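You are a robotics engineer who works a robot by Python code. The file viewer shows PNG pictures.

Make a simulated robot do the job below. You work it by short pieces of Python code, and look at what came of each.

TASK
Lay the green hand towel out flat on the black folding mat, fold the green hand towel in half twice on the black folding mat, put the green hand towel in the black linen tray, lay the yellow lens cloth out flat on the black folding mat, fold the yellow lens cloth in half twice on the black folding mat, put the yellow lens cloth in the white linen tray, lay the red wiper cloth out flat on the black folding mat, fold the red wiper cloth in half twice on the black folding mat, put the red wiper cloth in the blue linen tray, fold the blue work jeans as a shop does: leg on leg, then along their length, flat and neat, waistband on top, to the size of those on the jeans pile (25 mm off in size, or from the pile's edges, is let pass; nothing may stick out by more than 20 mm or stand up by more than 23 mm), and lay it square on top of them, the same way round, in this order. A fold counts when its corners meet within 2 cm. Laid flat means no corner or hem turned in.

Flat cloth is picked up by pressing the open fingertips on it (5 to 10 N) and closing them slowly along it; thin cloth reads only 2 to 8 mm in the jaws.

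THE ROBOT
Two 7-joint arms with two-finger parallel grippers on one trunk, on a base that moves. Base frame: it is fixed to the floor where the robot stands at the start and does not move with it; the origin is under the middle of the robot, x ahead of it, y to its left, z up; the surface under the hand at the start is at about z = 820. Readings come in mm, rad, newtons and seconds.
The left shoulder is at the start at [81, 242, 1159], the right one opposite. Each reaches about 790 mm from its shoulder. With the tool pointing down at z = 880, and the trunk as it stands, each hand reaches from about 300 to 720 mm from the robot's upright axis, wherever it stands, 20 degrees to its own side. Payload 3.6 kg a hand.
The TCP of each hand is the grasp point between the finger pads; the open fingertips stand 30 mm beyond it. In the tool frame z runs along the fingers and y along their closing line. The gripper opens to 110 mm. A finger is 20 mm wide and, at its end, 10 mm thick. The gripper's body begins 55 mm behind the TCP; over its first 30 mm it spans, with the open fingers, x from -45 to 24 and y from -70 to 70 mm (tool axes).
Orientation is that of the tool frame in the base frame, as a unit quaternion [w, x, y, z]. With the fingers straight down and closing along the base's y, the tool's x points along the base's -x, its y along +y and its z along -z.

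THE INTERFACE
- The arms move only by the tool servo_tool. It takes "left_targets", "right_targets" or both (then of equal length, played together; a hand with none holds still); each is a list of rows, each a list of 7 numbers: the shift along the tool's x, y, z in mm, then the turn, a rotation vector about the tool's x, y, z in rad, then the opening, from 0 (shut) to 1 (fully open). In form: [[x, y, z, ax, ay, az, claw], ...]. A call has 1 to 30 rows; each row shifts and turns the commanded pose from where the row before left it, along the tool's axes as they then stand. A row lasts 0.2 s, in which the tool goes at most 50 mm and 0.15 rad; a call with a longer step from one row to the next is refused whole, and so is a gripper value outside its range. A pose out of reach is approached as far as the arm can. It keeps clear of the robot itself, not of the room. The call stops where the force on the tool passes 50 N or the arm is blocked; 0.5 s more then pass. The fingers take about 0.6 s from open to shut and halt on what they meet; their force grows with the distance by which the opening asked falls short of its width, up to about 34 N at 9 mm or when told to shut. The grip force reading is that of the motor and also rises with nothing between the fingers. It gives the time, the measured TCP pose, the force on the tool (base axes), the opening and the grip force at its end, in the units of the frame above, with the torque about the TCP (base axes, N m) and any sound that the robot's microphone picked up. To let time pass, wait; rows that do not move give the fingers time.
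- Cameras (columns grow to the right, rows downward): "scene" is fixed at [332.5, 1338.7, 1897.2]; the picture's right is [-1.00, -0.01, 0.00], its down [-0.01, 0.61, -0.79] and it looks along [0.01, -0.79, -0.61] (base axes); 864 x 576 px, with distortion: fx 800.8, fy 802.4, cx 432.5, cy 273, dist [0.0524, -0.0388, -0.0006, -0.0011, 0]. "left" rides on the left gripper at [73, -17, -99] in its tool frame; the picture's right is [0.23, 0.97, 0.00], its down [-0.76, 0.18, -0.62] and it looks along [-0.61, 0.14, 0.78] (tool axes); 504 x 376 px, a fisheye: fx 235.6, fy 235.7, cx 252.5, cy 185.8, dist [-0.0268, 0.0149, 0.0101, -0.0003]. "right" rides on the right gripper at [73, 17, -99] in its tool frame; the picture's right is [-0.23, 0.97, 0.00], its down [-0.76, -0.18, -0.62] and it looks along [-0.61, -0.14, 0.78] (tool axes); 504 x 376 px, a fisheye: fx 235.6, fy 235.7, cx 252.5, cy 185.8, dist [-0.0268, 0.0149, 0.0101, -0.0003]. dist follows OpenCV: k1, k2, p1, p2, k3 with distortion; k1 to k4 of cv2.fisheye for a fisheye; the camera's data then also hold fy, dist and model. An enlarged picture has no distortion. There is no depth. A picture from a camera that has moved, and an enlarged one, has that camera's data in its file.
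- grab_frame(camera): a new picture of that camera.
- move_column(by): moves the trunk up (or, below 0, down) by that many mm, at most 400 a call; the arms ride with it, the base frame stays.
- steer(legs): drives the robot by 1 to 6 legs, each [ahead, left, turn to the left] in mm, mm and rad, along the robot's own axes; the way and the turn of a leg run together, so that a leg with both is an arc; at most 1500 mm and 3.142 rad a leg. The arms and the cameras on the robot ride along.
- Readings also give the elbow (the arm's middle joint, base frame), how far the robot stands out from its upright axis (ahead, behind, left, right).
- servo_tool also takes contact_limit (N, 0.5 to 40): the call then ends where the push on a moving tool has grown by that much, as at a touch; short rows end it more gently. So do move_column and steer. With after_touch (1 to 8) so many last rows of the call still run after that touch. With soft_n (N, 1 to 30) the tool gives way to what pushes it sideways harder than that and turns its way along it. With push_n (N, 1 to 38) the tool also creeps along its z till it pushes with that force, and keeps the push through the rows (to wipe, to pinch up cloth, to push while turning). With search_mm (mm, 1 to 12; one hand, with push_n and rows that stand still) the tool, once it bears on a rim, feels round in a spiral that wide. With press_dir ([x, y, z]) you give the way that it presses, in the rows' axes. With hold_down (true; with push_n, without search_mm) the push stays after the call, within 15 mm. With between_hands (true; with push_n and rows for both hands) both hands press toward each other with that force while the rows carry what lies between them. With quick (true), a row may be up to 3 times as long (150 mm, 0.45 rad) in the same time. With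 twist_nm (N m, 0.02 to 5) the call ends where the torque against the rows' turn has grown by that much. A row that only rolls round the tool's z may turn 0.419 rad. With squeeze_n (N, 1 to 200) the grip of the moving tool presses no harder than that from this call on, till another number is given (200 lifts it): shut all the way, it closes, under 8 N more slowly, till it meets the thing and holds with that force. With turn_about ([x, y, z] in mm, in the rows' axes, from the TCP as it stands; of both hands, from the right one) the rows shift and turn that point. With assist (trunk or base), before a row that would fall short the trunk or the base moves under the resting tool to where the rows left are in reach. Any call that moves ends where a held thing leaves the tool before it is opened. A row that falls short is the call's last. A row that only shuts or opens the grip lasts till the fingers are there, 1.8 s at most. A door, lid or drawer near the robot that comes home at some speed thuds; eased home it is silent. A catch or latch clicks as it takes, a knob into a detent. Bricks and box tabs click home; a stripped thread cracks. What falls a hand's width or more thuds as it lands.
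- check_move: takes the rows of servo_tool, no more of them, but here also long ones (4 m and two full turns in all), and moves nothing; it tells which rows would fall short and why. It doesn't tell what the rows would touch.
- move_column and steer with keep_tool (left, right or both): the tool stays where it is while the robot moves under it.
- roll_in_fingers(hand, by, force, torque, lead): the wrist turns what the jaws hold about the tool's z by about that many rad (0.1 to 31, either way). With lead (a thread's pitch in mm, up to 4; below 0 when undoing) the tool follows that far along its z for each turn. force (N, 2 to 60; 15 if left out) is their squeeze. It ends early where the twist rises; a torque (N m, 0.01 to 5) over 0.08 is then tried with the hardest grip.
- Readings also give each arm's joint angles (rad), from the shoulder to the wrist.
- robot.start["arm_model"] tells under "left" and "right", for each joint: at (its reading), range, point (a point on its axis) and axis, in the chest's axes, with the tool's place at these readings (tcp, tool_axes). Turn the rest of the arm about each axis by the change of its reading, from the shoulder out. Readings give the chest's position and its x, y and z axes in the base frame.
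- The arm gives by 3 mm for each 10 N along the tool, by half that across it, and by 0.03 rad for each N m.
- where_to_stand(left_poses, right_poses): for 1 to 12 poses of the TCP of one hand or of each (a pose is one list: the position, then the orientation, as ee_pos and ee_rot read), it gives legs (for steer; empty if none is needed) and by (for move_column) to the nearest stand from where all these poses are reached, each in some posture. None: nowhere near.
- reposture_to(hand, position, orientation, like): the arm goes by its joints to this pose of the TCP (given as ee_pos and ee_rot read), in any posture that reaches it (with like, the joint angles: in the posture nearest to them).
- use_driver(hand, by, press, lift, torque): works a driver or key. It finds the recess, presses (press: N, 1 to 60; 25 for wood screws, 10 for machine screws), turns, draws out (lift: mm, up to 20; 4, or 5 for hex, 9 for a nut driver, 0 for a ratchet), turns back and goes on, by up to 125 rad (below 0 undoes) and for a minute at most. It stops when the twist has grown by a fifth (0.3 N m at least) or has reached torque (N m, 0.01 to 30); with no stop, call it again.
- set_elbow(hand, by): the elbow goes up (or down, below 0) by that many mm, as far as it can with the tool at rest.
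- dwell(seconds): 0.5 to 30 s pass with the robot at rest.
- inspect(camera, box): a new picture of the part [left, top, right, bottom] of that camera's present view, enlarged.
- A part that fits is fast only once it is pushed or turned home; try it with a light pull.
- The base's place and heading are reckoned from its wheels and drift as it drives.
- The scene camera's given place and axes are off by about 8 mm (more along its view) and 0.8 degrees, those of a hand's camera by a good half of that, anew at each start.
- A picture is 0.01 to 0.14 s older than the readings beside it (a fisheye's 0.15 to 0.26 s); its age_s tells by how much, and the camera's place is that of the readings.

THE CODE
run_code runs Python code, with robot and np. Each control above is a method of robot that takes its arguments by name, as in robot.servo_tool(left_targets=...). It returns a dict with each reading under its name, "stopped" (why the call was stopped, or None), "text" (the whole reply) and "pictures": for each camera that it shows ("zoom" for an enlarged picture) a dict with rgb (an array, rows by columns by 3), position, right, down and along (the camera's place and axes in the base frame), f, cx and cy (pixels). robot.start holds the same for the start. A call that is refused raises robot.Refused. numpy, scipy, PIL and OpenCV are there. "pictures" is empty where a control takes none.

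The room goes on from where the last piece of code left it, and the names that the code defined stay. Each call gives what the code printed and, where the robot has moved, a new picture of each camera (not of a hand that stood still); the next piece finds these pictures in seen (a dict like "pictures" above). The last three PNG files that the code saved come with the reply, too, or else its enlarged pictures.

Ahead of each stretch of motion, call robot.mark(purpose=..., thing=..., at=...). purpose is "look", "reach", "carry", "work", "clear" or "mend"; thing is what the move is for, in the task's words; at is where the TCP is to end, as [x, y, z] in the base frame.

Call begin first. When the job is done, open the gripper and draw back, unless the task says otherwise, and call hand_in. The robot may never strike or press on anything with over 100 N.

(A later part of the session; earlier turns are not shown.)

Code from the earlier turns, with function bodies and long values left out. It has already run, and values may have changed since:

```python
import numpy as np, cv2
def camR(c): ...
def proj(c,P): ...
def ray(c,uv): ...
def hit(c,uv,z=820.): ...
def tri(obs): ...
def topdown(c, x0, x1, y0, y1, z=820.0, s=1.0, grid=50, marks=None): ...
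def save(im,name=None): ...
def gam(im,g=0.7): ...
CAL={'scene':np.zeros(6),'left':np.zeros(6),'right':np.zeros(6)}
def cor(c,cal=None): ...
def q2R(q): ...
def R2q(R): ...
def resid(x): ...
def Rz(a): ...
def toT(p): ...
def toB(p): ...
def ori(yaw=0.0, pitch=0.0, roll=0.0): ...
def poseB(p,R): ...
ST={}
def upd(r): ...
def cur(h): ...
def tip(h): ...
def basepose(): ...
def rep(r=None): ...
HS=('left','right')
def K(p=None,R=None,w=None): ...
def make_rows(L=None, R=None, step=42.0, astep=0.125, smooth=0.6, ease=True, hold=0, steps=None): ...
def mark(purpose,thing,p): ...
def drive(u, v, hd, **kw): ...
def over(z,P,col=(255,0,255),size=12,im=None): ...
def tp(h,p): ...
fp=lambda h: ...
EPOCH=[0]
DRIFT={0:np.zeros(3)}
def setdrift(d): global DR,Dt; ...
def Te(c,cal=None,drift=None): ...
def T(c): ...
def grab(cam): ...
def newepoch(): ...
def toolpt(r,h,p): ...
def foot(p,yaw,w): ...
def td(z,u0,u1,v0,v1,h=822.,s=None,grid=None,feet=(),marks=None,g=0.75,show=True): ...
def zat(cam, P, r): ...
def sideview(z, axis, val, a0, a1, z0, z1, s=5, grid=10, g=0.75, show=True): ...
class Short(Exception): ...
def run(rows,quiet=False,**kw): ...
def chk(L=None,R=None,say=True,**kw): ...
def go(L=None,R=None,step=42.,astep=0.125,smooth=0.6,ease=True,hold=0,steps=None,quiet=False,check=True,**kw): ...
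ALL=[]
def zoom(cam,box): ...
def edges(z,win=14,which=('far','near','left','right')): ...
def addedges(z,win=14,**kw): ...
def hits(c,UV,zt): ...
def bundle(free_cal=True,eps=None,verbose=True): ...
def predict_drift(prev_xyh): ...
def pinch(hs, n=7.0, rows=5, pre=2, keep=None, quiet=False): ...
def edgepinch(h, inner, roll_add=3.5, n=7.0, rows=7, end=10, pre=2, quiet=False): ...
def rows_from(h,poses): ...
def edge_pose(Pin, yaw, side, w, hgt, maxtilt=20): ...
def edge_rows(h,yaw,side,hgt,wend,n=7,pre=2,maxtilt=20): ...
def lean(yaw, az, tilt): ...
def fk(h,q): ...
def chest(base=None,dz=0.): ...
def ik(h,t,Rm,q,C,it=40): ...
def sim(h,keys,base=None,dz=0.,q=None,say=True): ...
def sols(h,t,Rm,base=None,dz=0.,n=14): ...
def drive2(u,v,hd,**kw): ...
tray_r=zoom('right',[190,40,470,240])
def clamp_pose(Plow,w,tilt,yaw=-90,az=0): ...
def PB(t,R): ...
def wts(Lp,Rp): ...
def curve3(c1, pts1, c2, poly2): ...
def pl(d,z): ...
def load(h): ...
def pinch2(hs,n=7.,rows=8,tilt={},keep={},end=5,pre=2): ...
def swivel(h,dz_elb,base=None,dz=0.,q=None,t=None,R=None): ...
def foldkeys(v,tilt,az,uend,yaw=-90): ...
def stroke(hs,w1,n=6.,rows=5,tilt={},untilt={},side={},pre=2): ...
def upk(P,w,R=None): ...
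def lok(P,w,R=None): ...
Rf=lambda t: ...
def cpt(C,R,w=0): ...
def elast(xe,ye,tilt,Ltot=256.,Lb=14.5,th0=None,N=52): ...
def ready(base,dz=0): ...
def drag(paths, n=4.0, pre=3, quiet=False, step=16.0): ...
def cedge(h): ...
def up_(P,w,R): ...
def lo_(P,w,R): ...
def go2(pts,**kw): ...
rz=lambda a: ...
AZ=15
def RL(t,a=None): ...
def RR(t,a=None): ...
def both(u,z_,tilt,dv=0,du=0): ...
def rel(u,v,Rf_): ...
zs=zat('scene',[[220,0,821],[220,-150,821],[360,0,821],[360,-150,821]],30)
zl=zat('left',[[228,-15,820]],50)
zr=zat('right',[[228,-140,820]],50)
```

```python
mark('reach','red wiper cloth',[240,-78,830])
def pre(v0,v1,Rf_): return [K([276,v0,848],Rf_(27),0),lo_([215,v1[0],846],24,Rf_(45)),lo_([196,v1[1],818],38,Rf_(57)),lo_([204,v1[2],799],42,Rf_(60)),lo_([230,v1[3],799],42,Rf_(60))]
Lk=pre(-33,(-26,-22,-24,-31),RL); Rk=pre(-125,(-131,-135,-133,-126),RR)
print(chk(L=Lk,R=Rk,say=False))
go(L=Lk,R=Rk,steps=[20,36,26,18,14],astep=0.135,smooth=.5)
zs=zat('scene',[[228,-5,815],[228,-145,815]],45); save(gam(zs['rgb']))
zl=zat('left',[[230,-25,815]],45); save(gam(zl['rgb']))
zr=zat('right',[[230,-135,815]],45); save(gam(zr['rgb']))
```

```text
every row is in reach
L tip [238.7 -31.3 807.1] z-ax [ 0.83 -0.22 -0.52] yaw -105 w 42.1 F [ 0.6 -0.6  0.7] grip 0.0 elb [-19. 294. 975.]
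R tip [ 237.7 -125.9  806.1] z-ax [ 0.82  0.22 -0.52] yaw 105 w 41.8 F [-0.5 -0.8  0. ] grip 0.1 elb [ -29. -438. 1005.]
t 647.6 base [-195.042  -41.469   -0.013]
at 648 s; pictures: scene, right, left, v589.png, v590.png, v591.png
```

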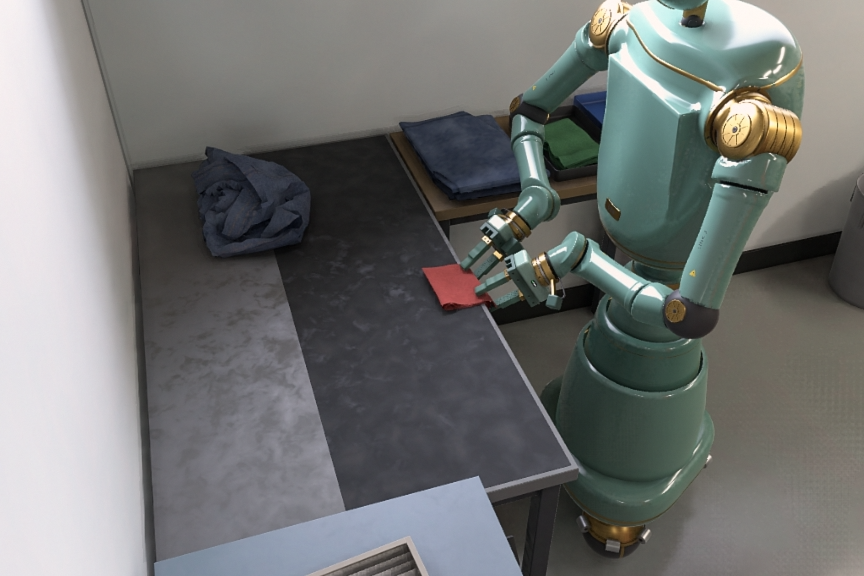

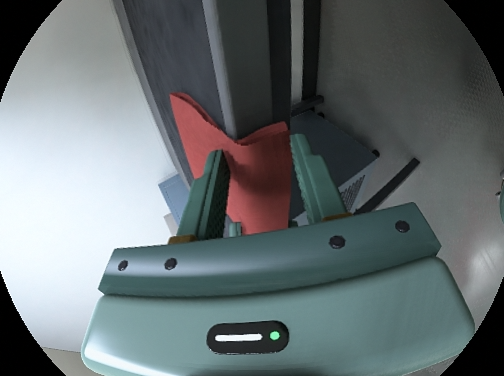

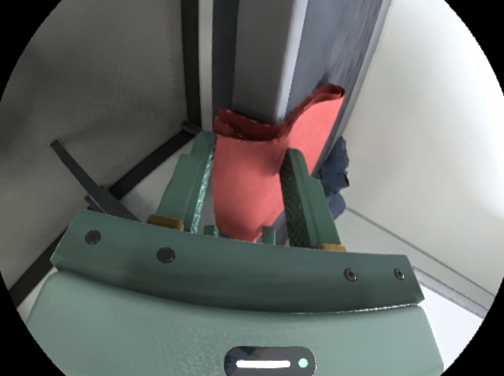

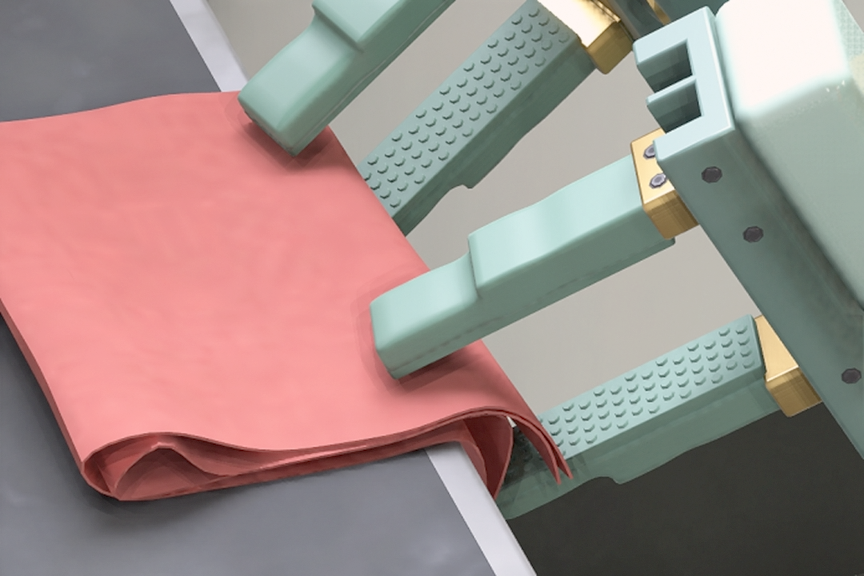

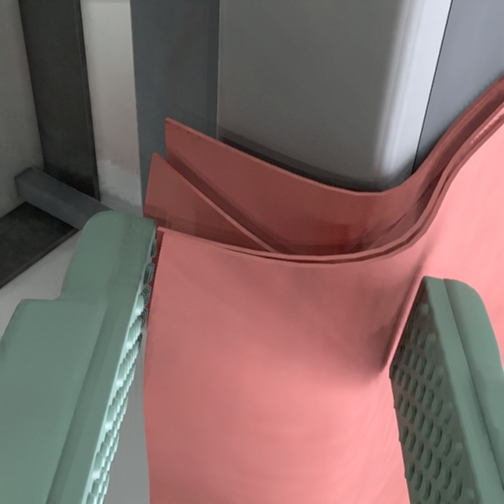

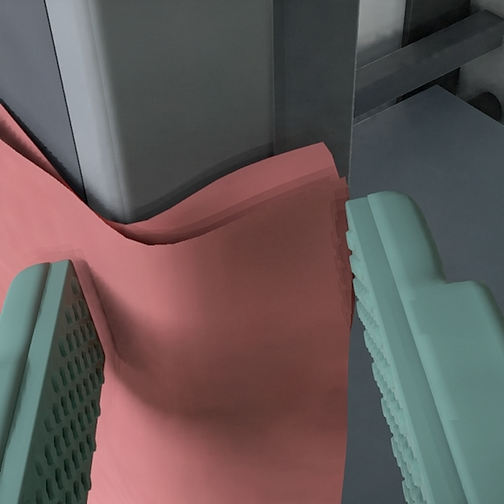

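```python
def hitv(z,uv,v):
    c=T(z); r=ray(c,uv); return c['position']+r*(v-c['position'][1])/r[1]
print('top',tri([(T(zs),(573,477)),(T(zl),(158,228))]))
print('bottom',hitv(zl,(167,119),-15),'inner',hitv(zl,(153,154),-25))
print('right lower pair',hitv(zr,(326,142),-143),'upper pair',hitv(zr,(346,178),-141))
for h in HS:
    R_=cur(h)[1]; y=R_[:,1]*np.sign(R_[2,1]); print(h,'lo',(tip(h)-y*21).round(1),'up',(tip(h)+y*21).round(1))
zs2=zat('scene',[[228,-5,800],[340,-145,821],[340,-5,821]],30); td(zs2,200,370,-180,30,h=826)
```

```text
top (array([215.4077,  -8.1117, 802.0955]), [0.14862268742329116, 0.14862268742322504])
bottom [244.2465 -15.     781.0915] inner [246.3419 -25.     776.0877]
right lower pair [ 240.7903 -143.      785.6978] upper pair [ 233.8031 -141.      787.3428]
left lo [228.3 -28.5 789.1] up [249.2 -34.1 825.1]
right lo [ 227.1 -128.8  788.2] up [ 248.3 -122.9  824.1]
at 648 s; pictures: v592.png
```

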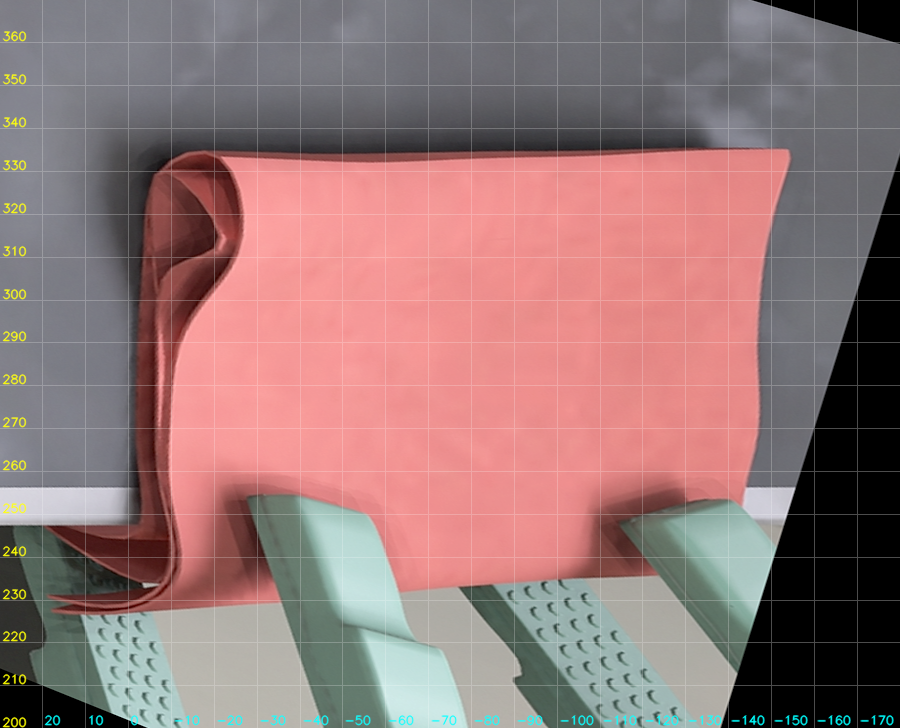

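```python
mark('mend','red wiper cloth',[257,-78,790])
go(L=[up_([251,-34,829],62,RL(60)),up_([257,-35,829],84,RL(60))],R=[up_([250,-123,829],62,RR(60)),up_([257,-122,829],84,RR(60))],step=12)
def down_dir(h): return [float(x) for x in cur(h)[1].T@np.array([0,0,-1.])]
print(down_dir('left'),down_dir('right'))
zs=zat('scene',[[228,-5,800],[228,-145,815]],45); save(gam(zs['rgb']))
zl=zat('left',[[235,-25,805]],45); save(gam(zl['rgb']))
```

```text
L tip [236.1 -31.5 791.6] z-ax [ 0.83 -0.23 -0.51] yaw -105 w 83.9 F [-0.2 -0.3  0.5] grip 0.0 elb [-24. 289. 972.]
R tip [ 235.8 -127.   791.4] z-ax [ 0.84  0.23 -0.5 ] yaw 105 w 84.2 F [-0.7  0.2 -0.1] grip 0.0 elb [ -29. -436. 1000.]
t 648.5 base [-195.042  -41.469   -0.013]
[0.0004358613960760982, -0.8624177511551325, 0.5061970293446681] [-0.0018079905976480237, 0.8663518533905831, 0.4994308733916042]
at 649 s; pictures: scene, right, left, v593.png, v594.png
```

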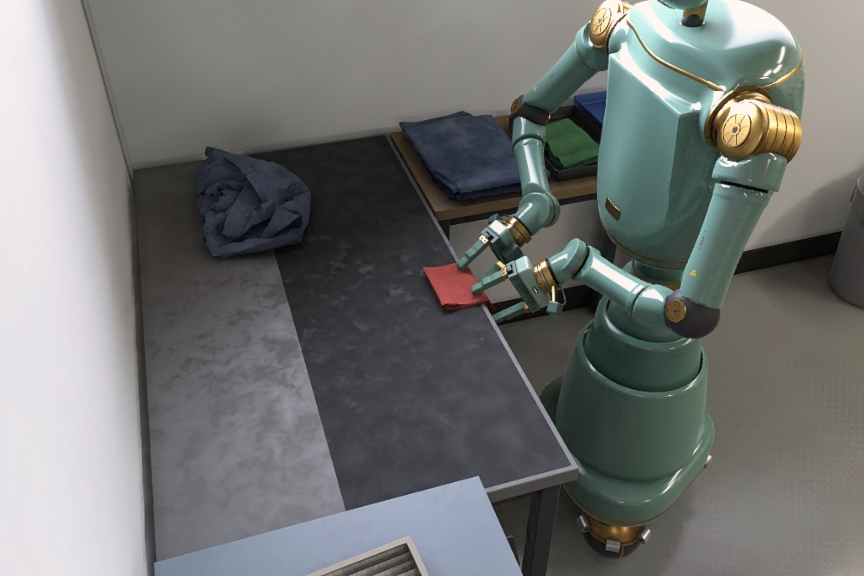

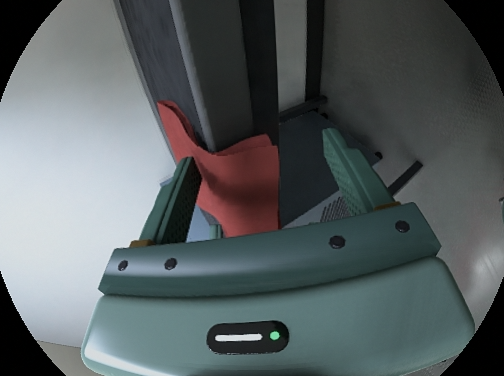

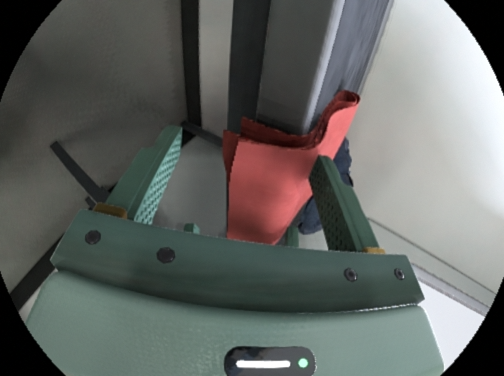

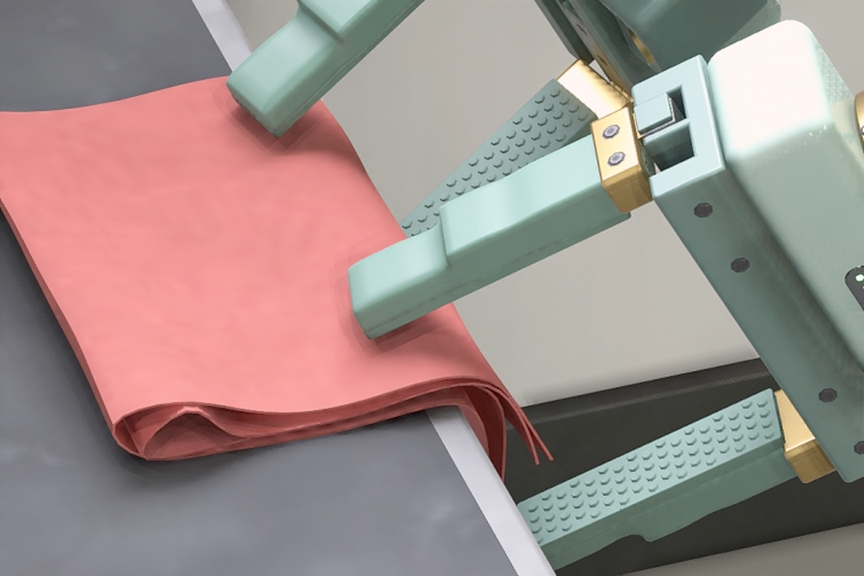

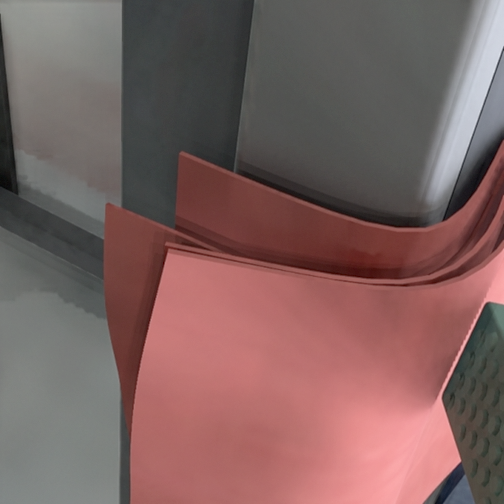

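```python
go(L=up_([257,-36,819],84,RL(60)),R=up_([257,-121.5,818.5],84,RR(60)),step=5,hold=2)
for h in HS:
    R_=cur(h)[1]; y=R_[:,1]*np.sign(R_[2,1]); print(h,'up',(tip(h)+y*42).round(1))
```

```text
L tip [236.9 -30.3 786. ] z-ax [ 0.84 -0.23 -0.49] yaw -105 w 84.5 F [ 0.1 -0.8  3.6] grip 2.0 elb [-25. 288. 972.]
R tip [ 236.2 -125.8  785.1] z-ax [ 0.84  0.23 -0.49] yaw 105 w 85.1 F [-0.2 -0.8  5.3] grip 2.2 elb [ -30. -435.  999.]
t 650.0 base [-195.042  -41.469   -0.013]
left up [256.7 -35.7 822.7]
right up [ 256.2 -120.4  821.6]
at 650 s; pictures: scene, right, left
```

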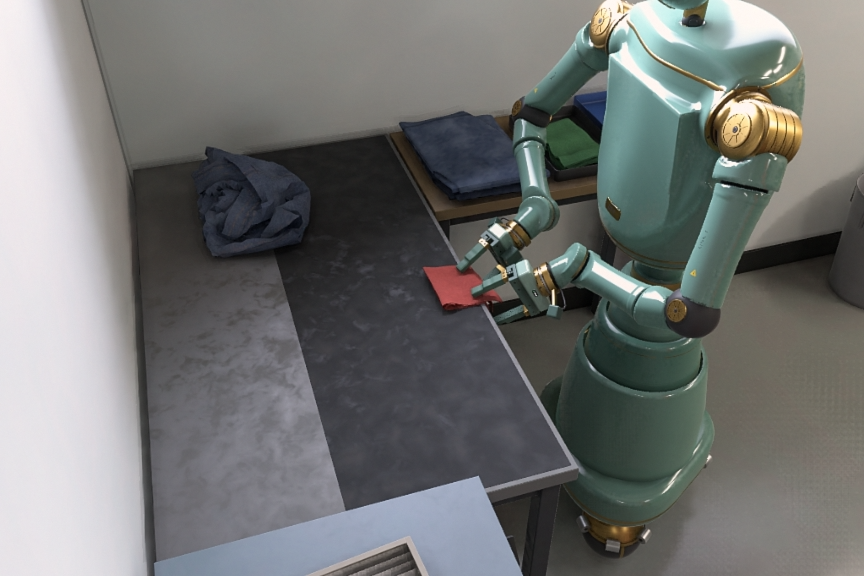

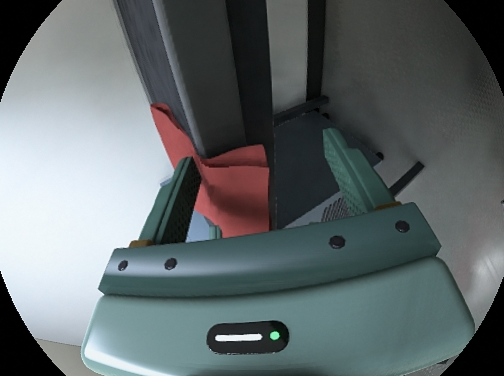

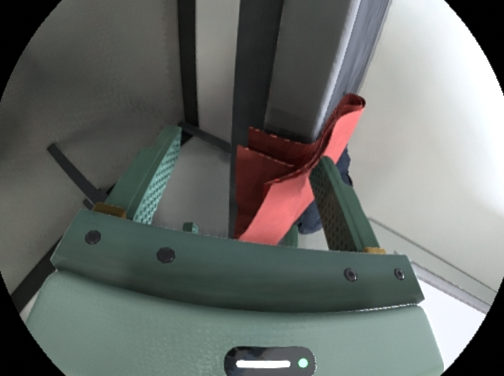

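```python
def rel_(h,d,w=None,R=None): return K(tip(h)+np.array(d,float),R,w)
go(L=[rel_('left',[0,0,-1.5]),rel_('left',[21,0,-1.5])],R=[rel_('right',[0,0,-.5]),rel_('right',[21,0,-.5])],step=6,smooth=.3,hold=1)
zs=zat('scene',[[228,-5,800],[228,-145,815],[350,-5,821]],35); save(gam(zs['rgb']))
zl=zat('left',[[235,-25,812]],45); save(gam(zl['rgb']))
zr=zat('right',[[235,-135,812]],45); save(gam(zr['rgb']))
```

```text
L tip [256.4 -31.5 785.2] z-ax [ 0.84 -0.23 -0.48] yaw -105 w 85.0 F [-1.5  0.3  7.6] grip 3.1 elb [-12. 285. 978.]
R tip [ 258.  -126.6  784.4] z-ax [ 0.84  0.23 -0.49] yaw 105 w 85.2 F [-0.8  0.9  6.8] grip 2.5 elb [ -22. -426.  999.]
t 651.5 base [-195.042  -41.469   -0.013]
at 652 s; pictures: scene, right, left, v595.png, v596.png, v597.png
```

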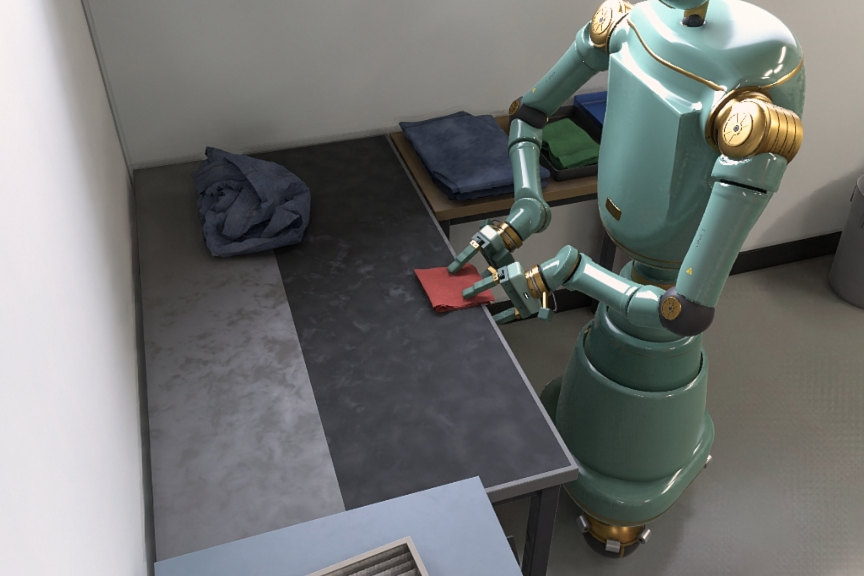

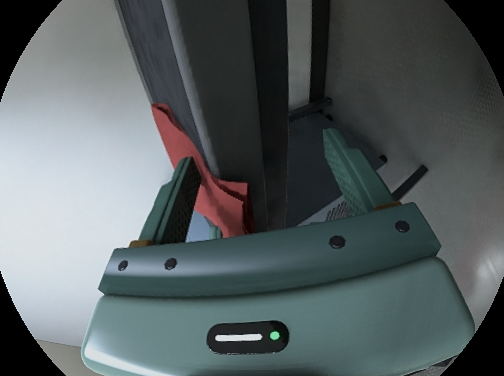

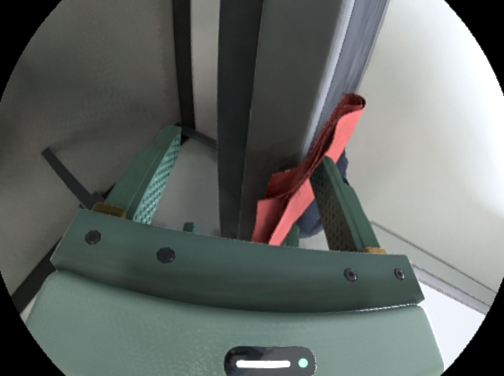

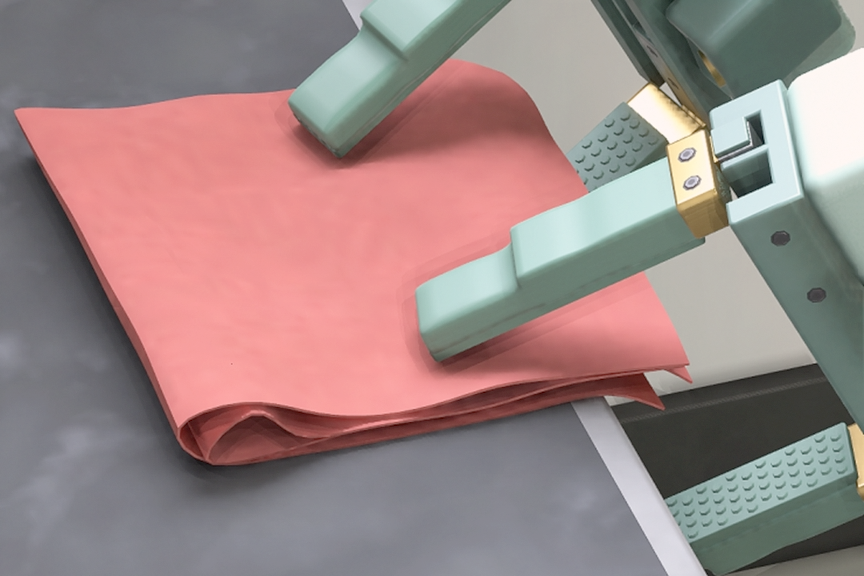

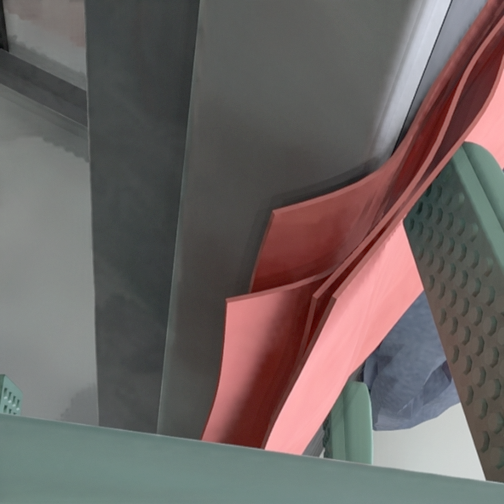

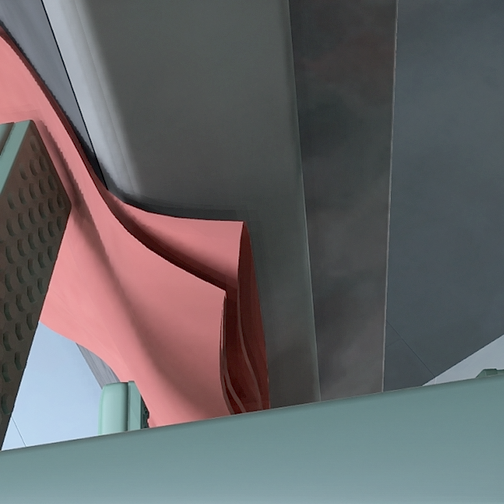

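```python
print('bottom',tri([(T(zs),(665,409)),(T(zl),(273,210))]),'inner',tri([(T(zs),(692,382)),(T(zl),(226,299))]),'top',tri([(T(zs),(690,365)),(T(zl),(337,295))]))
print('right',hitv(zr,(243,222),-143),hitv(zr,(224,291),-141))
mark('reach','red wiper cloth',[240,-78,830])
oz=4.5
Lk=[up_([276,-37,834+oz],82,RL(60)),lo_([234,-30,785+oz],58,RL(60)),lo_([235,-30,800+oz],42,RL(60))]
Rk=[up_([277,-121,834+oz],82,RR(60)),lo_([234,-126.5,785+oz],58,RR(60)),lo_([235,-126.5,800+oz],42,RR(60))]
go(L=Lk,R=Rk,steps=[10,14,10],smooth=.3)
def pads():
    for h in HS:
        R_=cur(h)[1]; y=R_[:,1]*np.sign(R_[2,1]); w=ST[h+'_width']; print(h,'lo',(tip(h)-y*w/2).round(1),'up',(tip(h)+y*w/2).round(1))
pads()
zs=zat('scene',[[228,-5,800],[228,-145,815]],45); save(gam(zs['rgb']))
zl=zat('left',[[235,-25,812]],45); save(gam(zl['rgb']))
zr=zat('right',[[235,-135,812]],45); save(gam(zr['rgb']))
```

```text
bottom (array([228.4045,  -6.8318, 812.9521]), [0.4225286545728943, 0.42252865457285893]) inner (array([218.0535, -14.6788, 812.8306]), [0.4788719696624513, 0.47887196966232265]) top (array([221.9322,  -7.7337, 825.2919]), [0.7377595522691115, 0.7377595522691036])
right [ 232.8891 -143.      809.5335] [ 225.6395 -141.      817.1097]
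L tip [246.2 -30.3 819.3] z-ax [ 0.83 -0.22 -0.52] yaw -105 w 41.5 F [-0.  -0.7 -0.5] grip 0.1 elb [-20. 295. 977.]
R tip [ 245.8 -124.9  821. ] z-ax [ 0.83  0.22 -0.51] yaw 104 w 42.1 F [0.4 0.5 0.3] grip 0.1 elb [ -24. -440. 1006.]
t 653.2 base [-195.042  -41.469   -0.013]
left lo [235.9 -27.6 801.5] up [256.6 -33.  837.1]
right lo [ 235.3 -127.5  802.9] up [ 256.3 -122.3  839.1]
at 653 s; pictures: scene, right, left, v598.png, v599.png, v600.png
```

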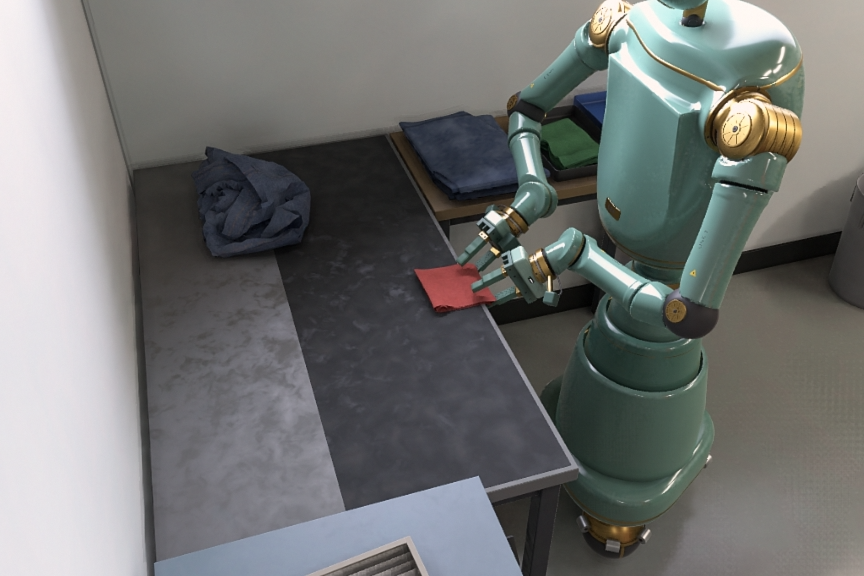

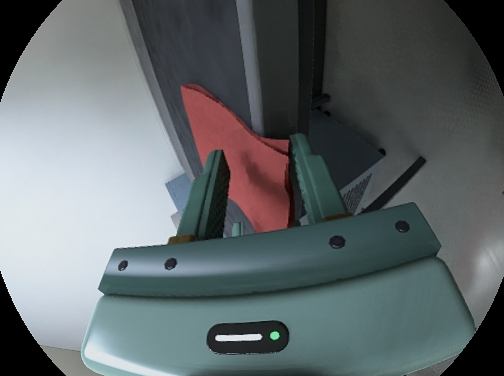

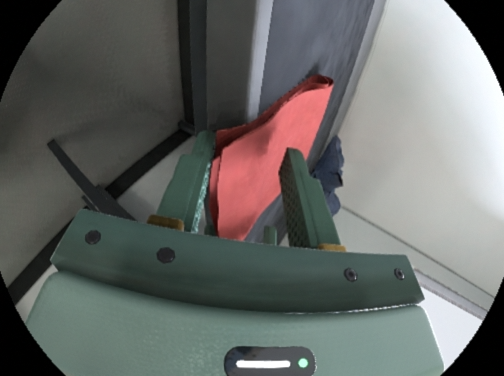

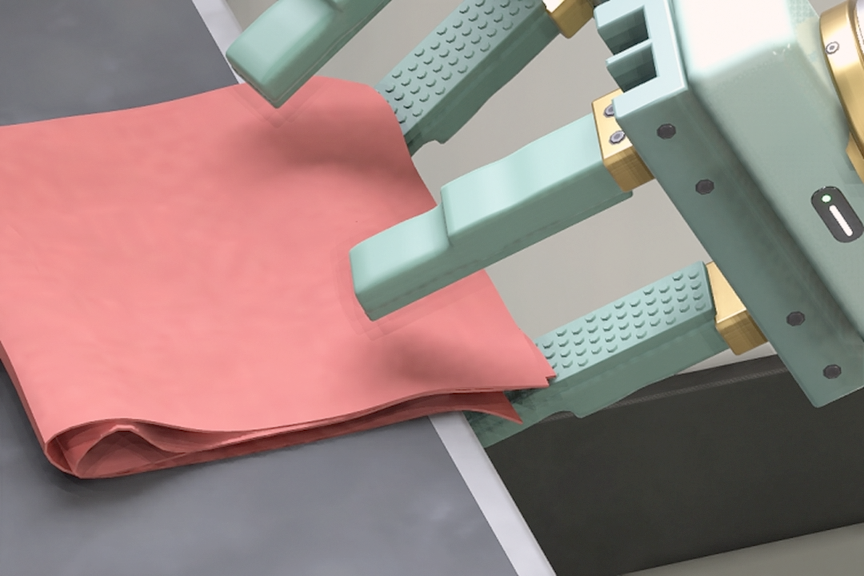

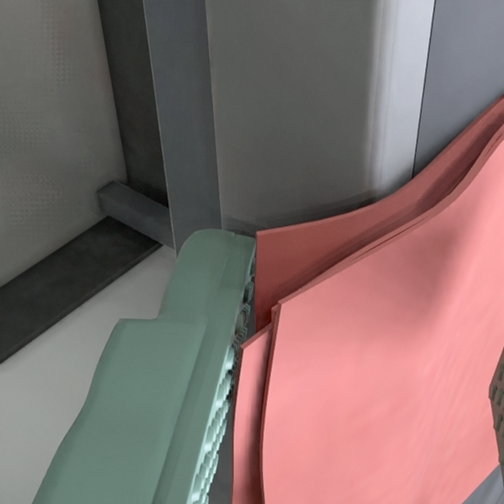

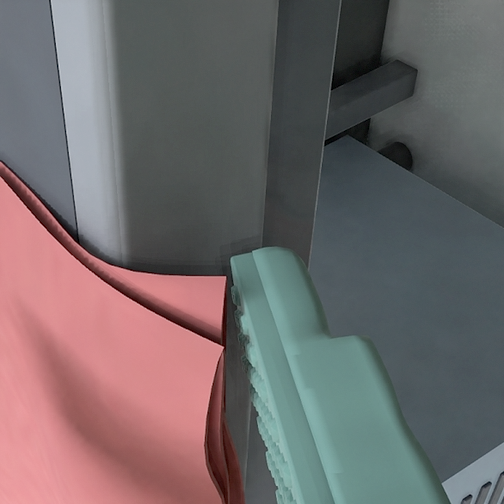

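```python
Lk=[lo_([236.5,-25,812],34,RL(60)),lo_([236.5,-24,828],20,RL(60)),lo_([243,-25,834],10,RL(60)),lo_([244,-25,834],0,RL(60))]
Rk=[lo_([236.5,-126.5,812],34,RR(60)),lo_([236.5,-126,828],20,RR(60)),lo_([243,-124.5,834],10,RR(60)),lo_([244,-124.5,834],0,RR(60))]
go(L=Lk,R=Rk,steps=[8,8,5,3],smooth=.3,hold=2)
zs=zat('scene',[[228,-5,820],[228,-145,825]],40); save(gam(zs['rgb']))
zl=zat('left',[[235,-20,835]],30); save(gam(zl['rgb']))
zr=zat('right',[[235,-135,835]],30); save(gam(zr['rgb']))
```

```text
L tip [245.8 -24.6 833.1] z-ax [ 0.84 -0.22 -0.5 ] yaw -105 w 3.1 F [-0.  -0.1  1.3] grip 33.5 elb [-19. 304. 978.]
R tip [ 243.5 -124.3  833. ] z-ax [ 0.84  0.22 -0.5 ] yaw 105 w 3.6 F [-0.7  0.1  0.5] grip 7.1 elb [ -25. -441. 1010.]
t 654.9 base [-195.042  -41.469   -0.013]
at 655 s; pictures: scene, right, left, v601.png, v602.png, v603.png
```

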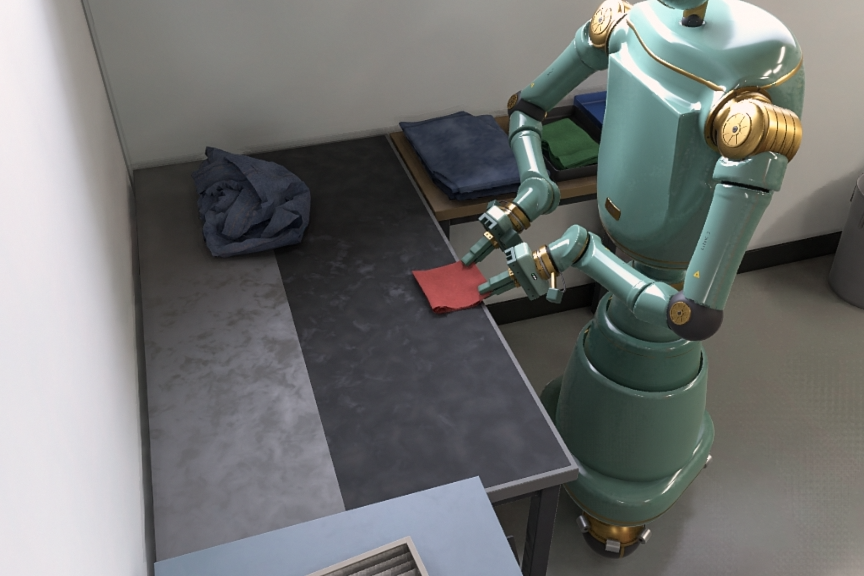

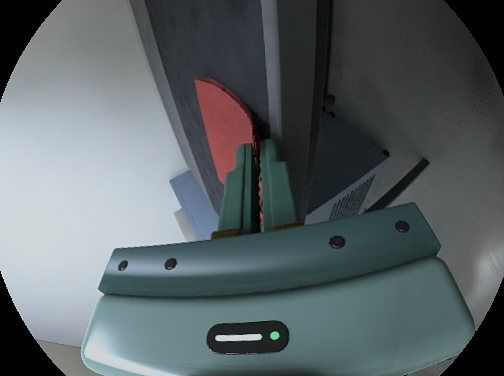

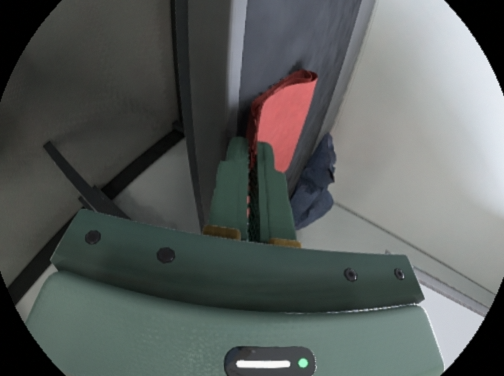

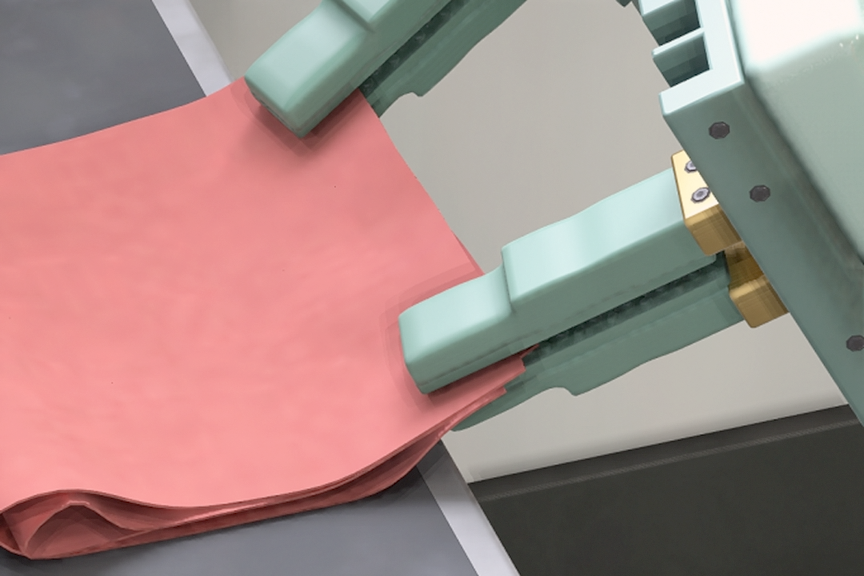

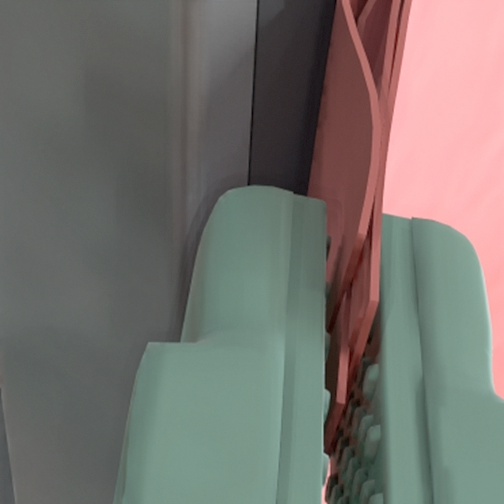

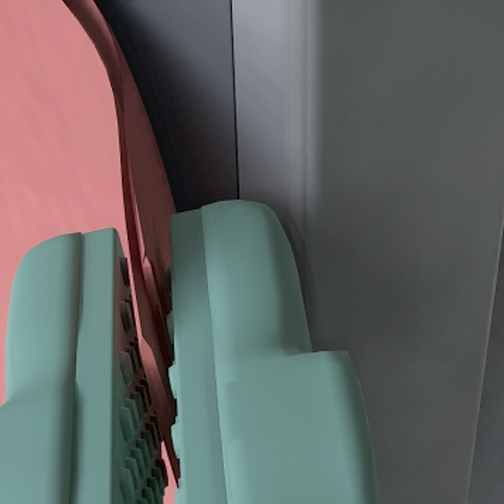

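```python
print(robot.grab_frame(camera='left')['text'][:300])
print({k:ST[k] for k in ST if 'stand' in k})
B=np.array([-700,-600,1000.])
cands=[]
for i,z in enumerate(ALL):
    try:
        c=T(z) if z.get('ep')==EPOCH[0] else Te(z,CAL,DRIFT)
        uv=proj(c,B); H,W=z['rgb'].shape[:2]
        if 20<uv[0]<W-20 and 20<uv[1]<H-20 and z['cam']!='scene': cands.append((i,z['cam'],z['ep'],uv.round(0),np.round(c['position'])))
    except Exception as e: pass
print(len(ALL)); [print(c) for c in cands[-25:]]
save(gam(tray_r['rgb']))
```

```text
taken
{'stands out': [449.0, 322.0, 406.0, 463.0]}
499
at 655 s; pictures: v604.png
```

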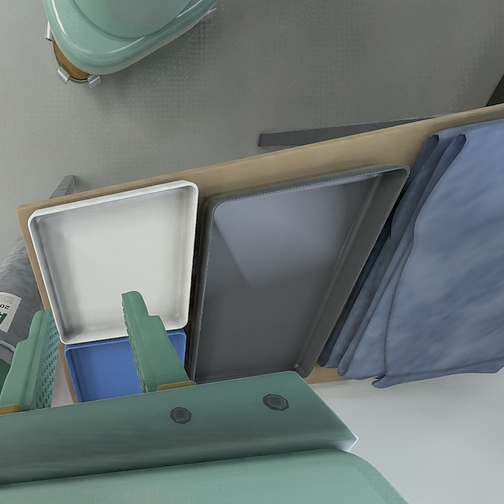

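```python
VL,VR=-24.6,-124.3
mark('carry','red wiper cloth',[275,-74,1030])
go2([(248,862,57),(262,930,50),(275,1030,45)],steps=[20,34,40])
def LT(t): return lean(-90-90-AZ,-90-AZ,t)
def RTt(t): return lean(90-90+AZ,-90+AZ,t)
for b in ((-315,-20,-90),):
    print(b)
    for h,f_,du in (('left',LT,50),('right',RTt,-50)):
        sim(h,[K([-411+du,-600,1000],f_(45)),K([-411+du,-715,945],f_(45)),K([-411+du,-660,880],f_(45)),K([-411+du,-613,838],f_(30))],base=b)
zs=zat('scene',[[275,-75,900],[275,-75,1040]],70); save(gam(zs['rgb']))
```

```text
L tip [ 273.9  -24.8 1033. ] z-ax [ 0.68 -0.19 -0.71] yaw -105 w 3.1 F [-0.2 -1.7  1. ] grip 34.3 elb [ 46. 223. 999.]
R tip [ 275.2 -123.9 1031.8] z-ax [ 0.68  0.19 -0.71] yaw 105 w 3.6 F [-0.3  0.1  0.3] grip 6.9 elb [  73. -425. 1073.]
t 656.9 base [-195.042  -41.469   -0.013]
(-315, -20, -90)
[-361. -600. 1000.] err 0 [ 0.93  0.04 -0.96  1.6   0.72 -1.76 -0.26] elbow [ -85. -317. 1053.] wrist [-321. -450. 1156.]
[-361. -715.  945.] err 0 [ 1.14 -0.1  -1.03  0.86  0.64 -1.12 -0.59] elbow [-129. -348. 1108.] wrist [-321. -565. 1101.]
[-361. -660.  880.] err 0 [ 0.95 -0.02 -1.09  1.08  0.5  -1.15 -0.44] elbow [-104. -319. 1056.] wrist [-321. -510. 1036.]
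[-361. -613.  838.] err 0 [ 0.92 -0.07 -1.06  1.03  0.72 -1.36 -0.48] elbow [-119. -313. 1052.] wrist [-332. -507. 1029.]
[-461. -600. 1000.] err 0 [ 0.95  0.66 -0.97  1.93  0.98 -1.5  -0.36] elbow [-728. -281. 1091.] wrist [-501. -450. 1156.]
[-461. -715.  945.] err 0 [ 1.05  0.42 -1.    1.28  0.9  -1.1  -0.76] elbow [-661. -324. 1094.] wrist [-501. -565. 1101.]
[-461. -660.  880.] err 0 [ 0.87  0.5  -1.03  1.45  0.72 -1.04 -0.63] elbow [-682. -285. 1056.] wrist [-501. -510. 1036.]
[-461. -613.  838.] err 0 [ 0.88  0.48 -1.07  1.43  0.96 -1.29 -0.61] elbow [-677. -288. 1056.] wrist [-489. -507. 1029.]
at 658 s; pictures: scene, right, left, v605.png
```

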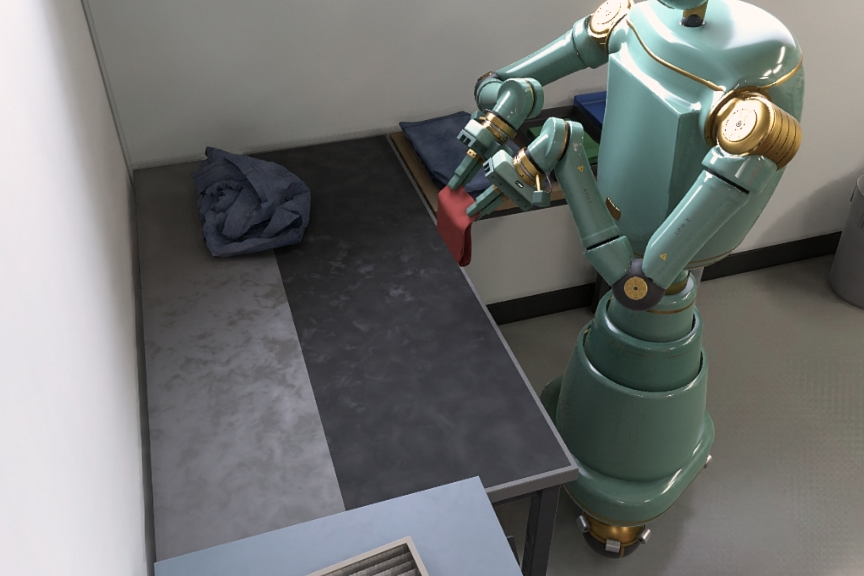

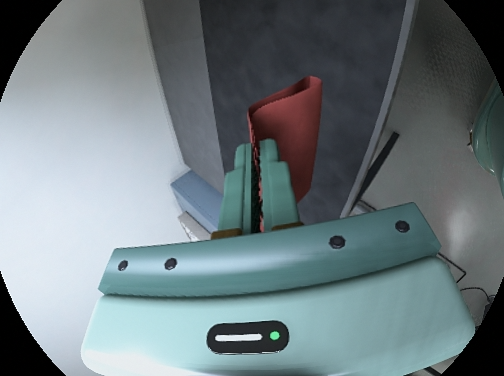

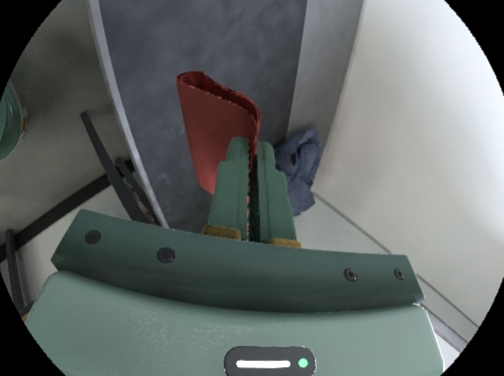

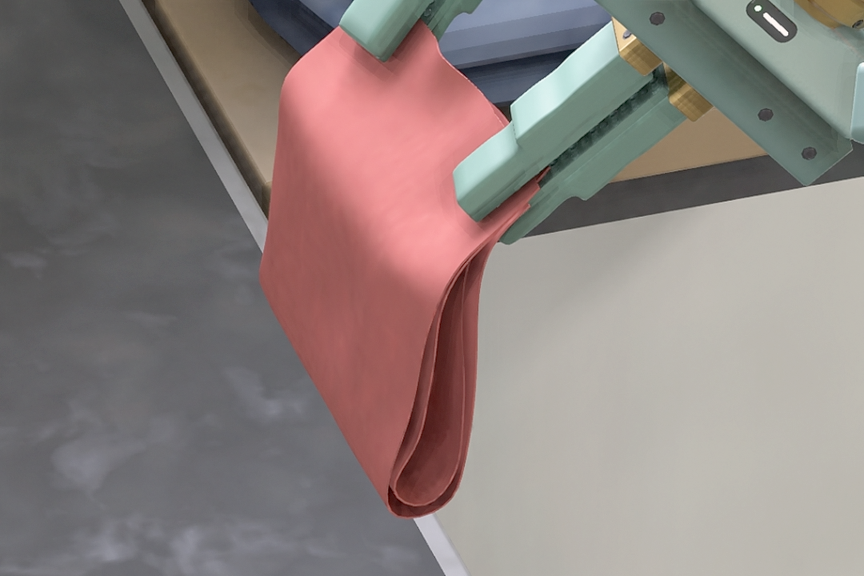

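```python
mark('carry','red wiper cloth',[-350,-490,1030])
r=drive2(-315,-20,-93.3); rep(r)
save(gam(grab('left')['rgb'])); save(gam(grab('right')['rgb']))
```

```text
L tip [-352.8 -486.6 1031. ] z-ax [-0.26 -0.66 -0.71] yaw 159 w 3.1 F [-0.6  0.1 -0.3] grip 33.4 elb [ -83. -289.  998.]
R tip [-450.  -475.9 1030.2] z-ax [ 0.11 -0.7  -0.71] yaw 9 w 3.6 F [-0.5  0.2 -0.9] grip 6.5 elb [-727. -238. 1073.]
t 662.3 base [-318.563  -17.208   -1.695]
predicted base [-319.258  -21.063   -1.633]
L tip [-324.2 -491.7 1031. ] z-ax [-0.22 -0.67 -0.71] yaw 163 w 3.1 F [-0.6  0.1 -0.3] grip 33.4 elb [ -67. -277.  998.]
R tip [-421.9 -487.1 1030.2] z-ax [ 0.15 -0.69 -0.71] yaw 12 w 3.6 F [-0.5  0.2 -0.9] grip 6.5 elb [-713. -266. 1073.]
t 662.3 base [-319.258  -21.063   -1.633]
at 662 s; pictures: scene, right, left, v606.png, v607.png
```

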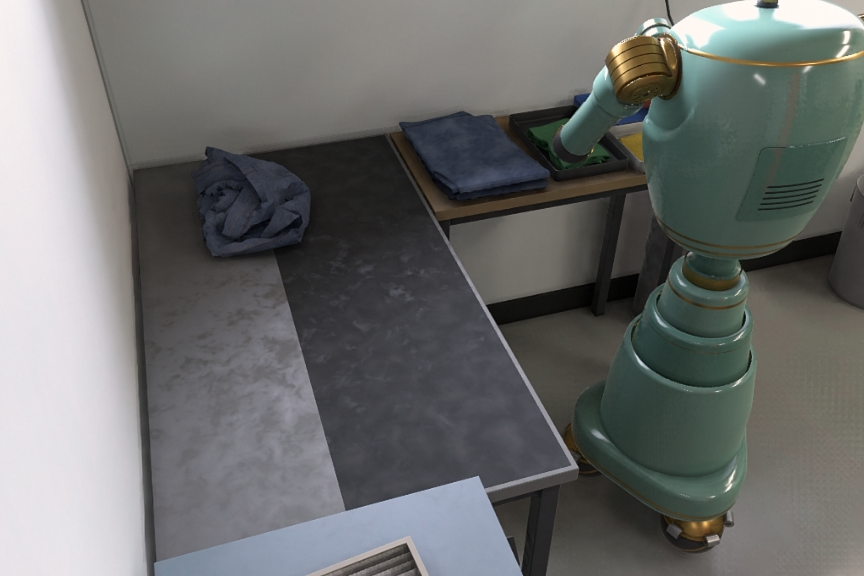

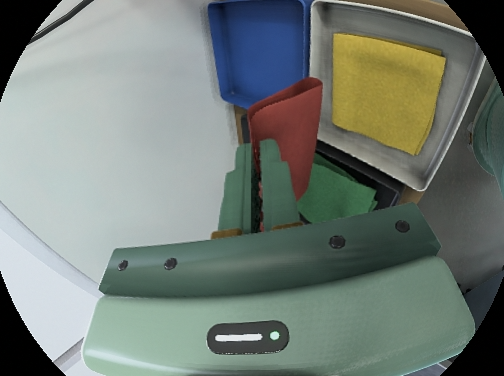

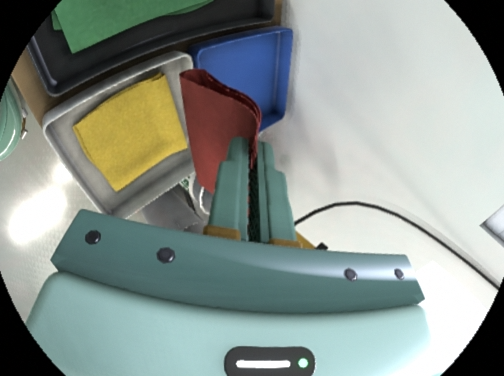

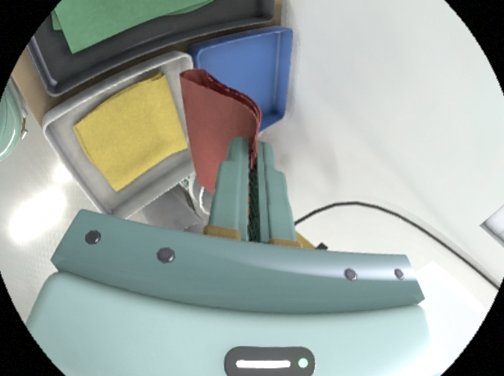

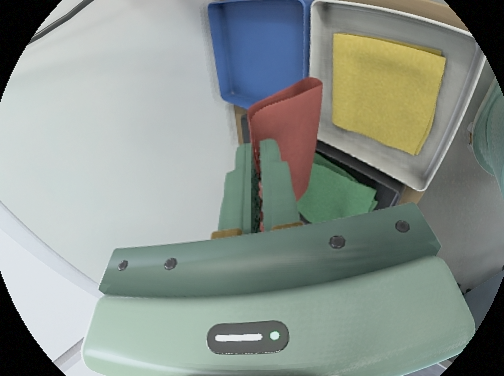

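```python
gl=grab('left'); gr=grab('right')
for g in (gl,gr): g['ep']=EPOCH[0]
a=td(gl,-560,-260,-800,-340,h=855,s=1.8,show=False); b=td(gr,-560,-260,-800,-340,h=855,s=1.8,show=False)
save(np.vstack([a,b]))
zb=zoom('left',[140,160,340,310]); save(gam(zb['rgb']))
zs=zoom('scene',[560,0,864,200]); save(gam(zs['rgb']))
```

```text
at 662 s; pictures: v608.png, v609.png, v610.png
```

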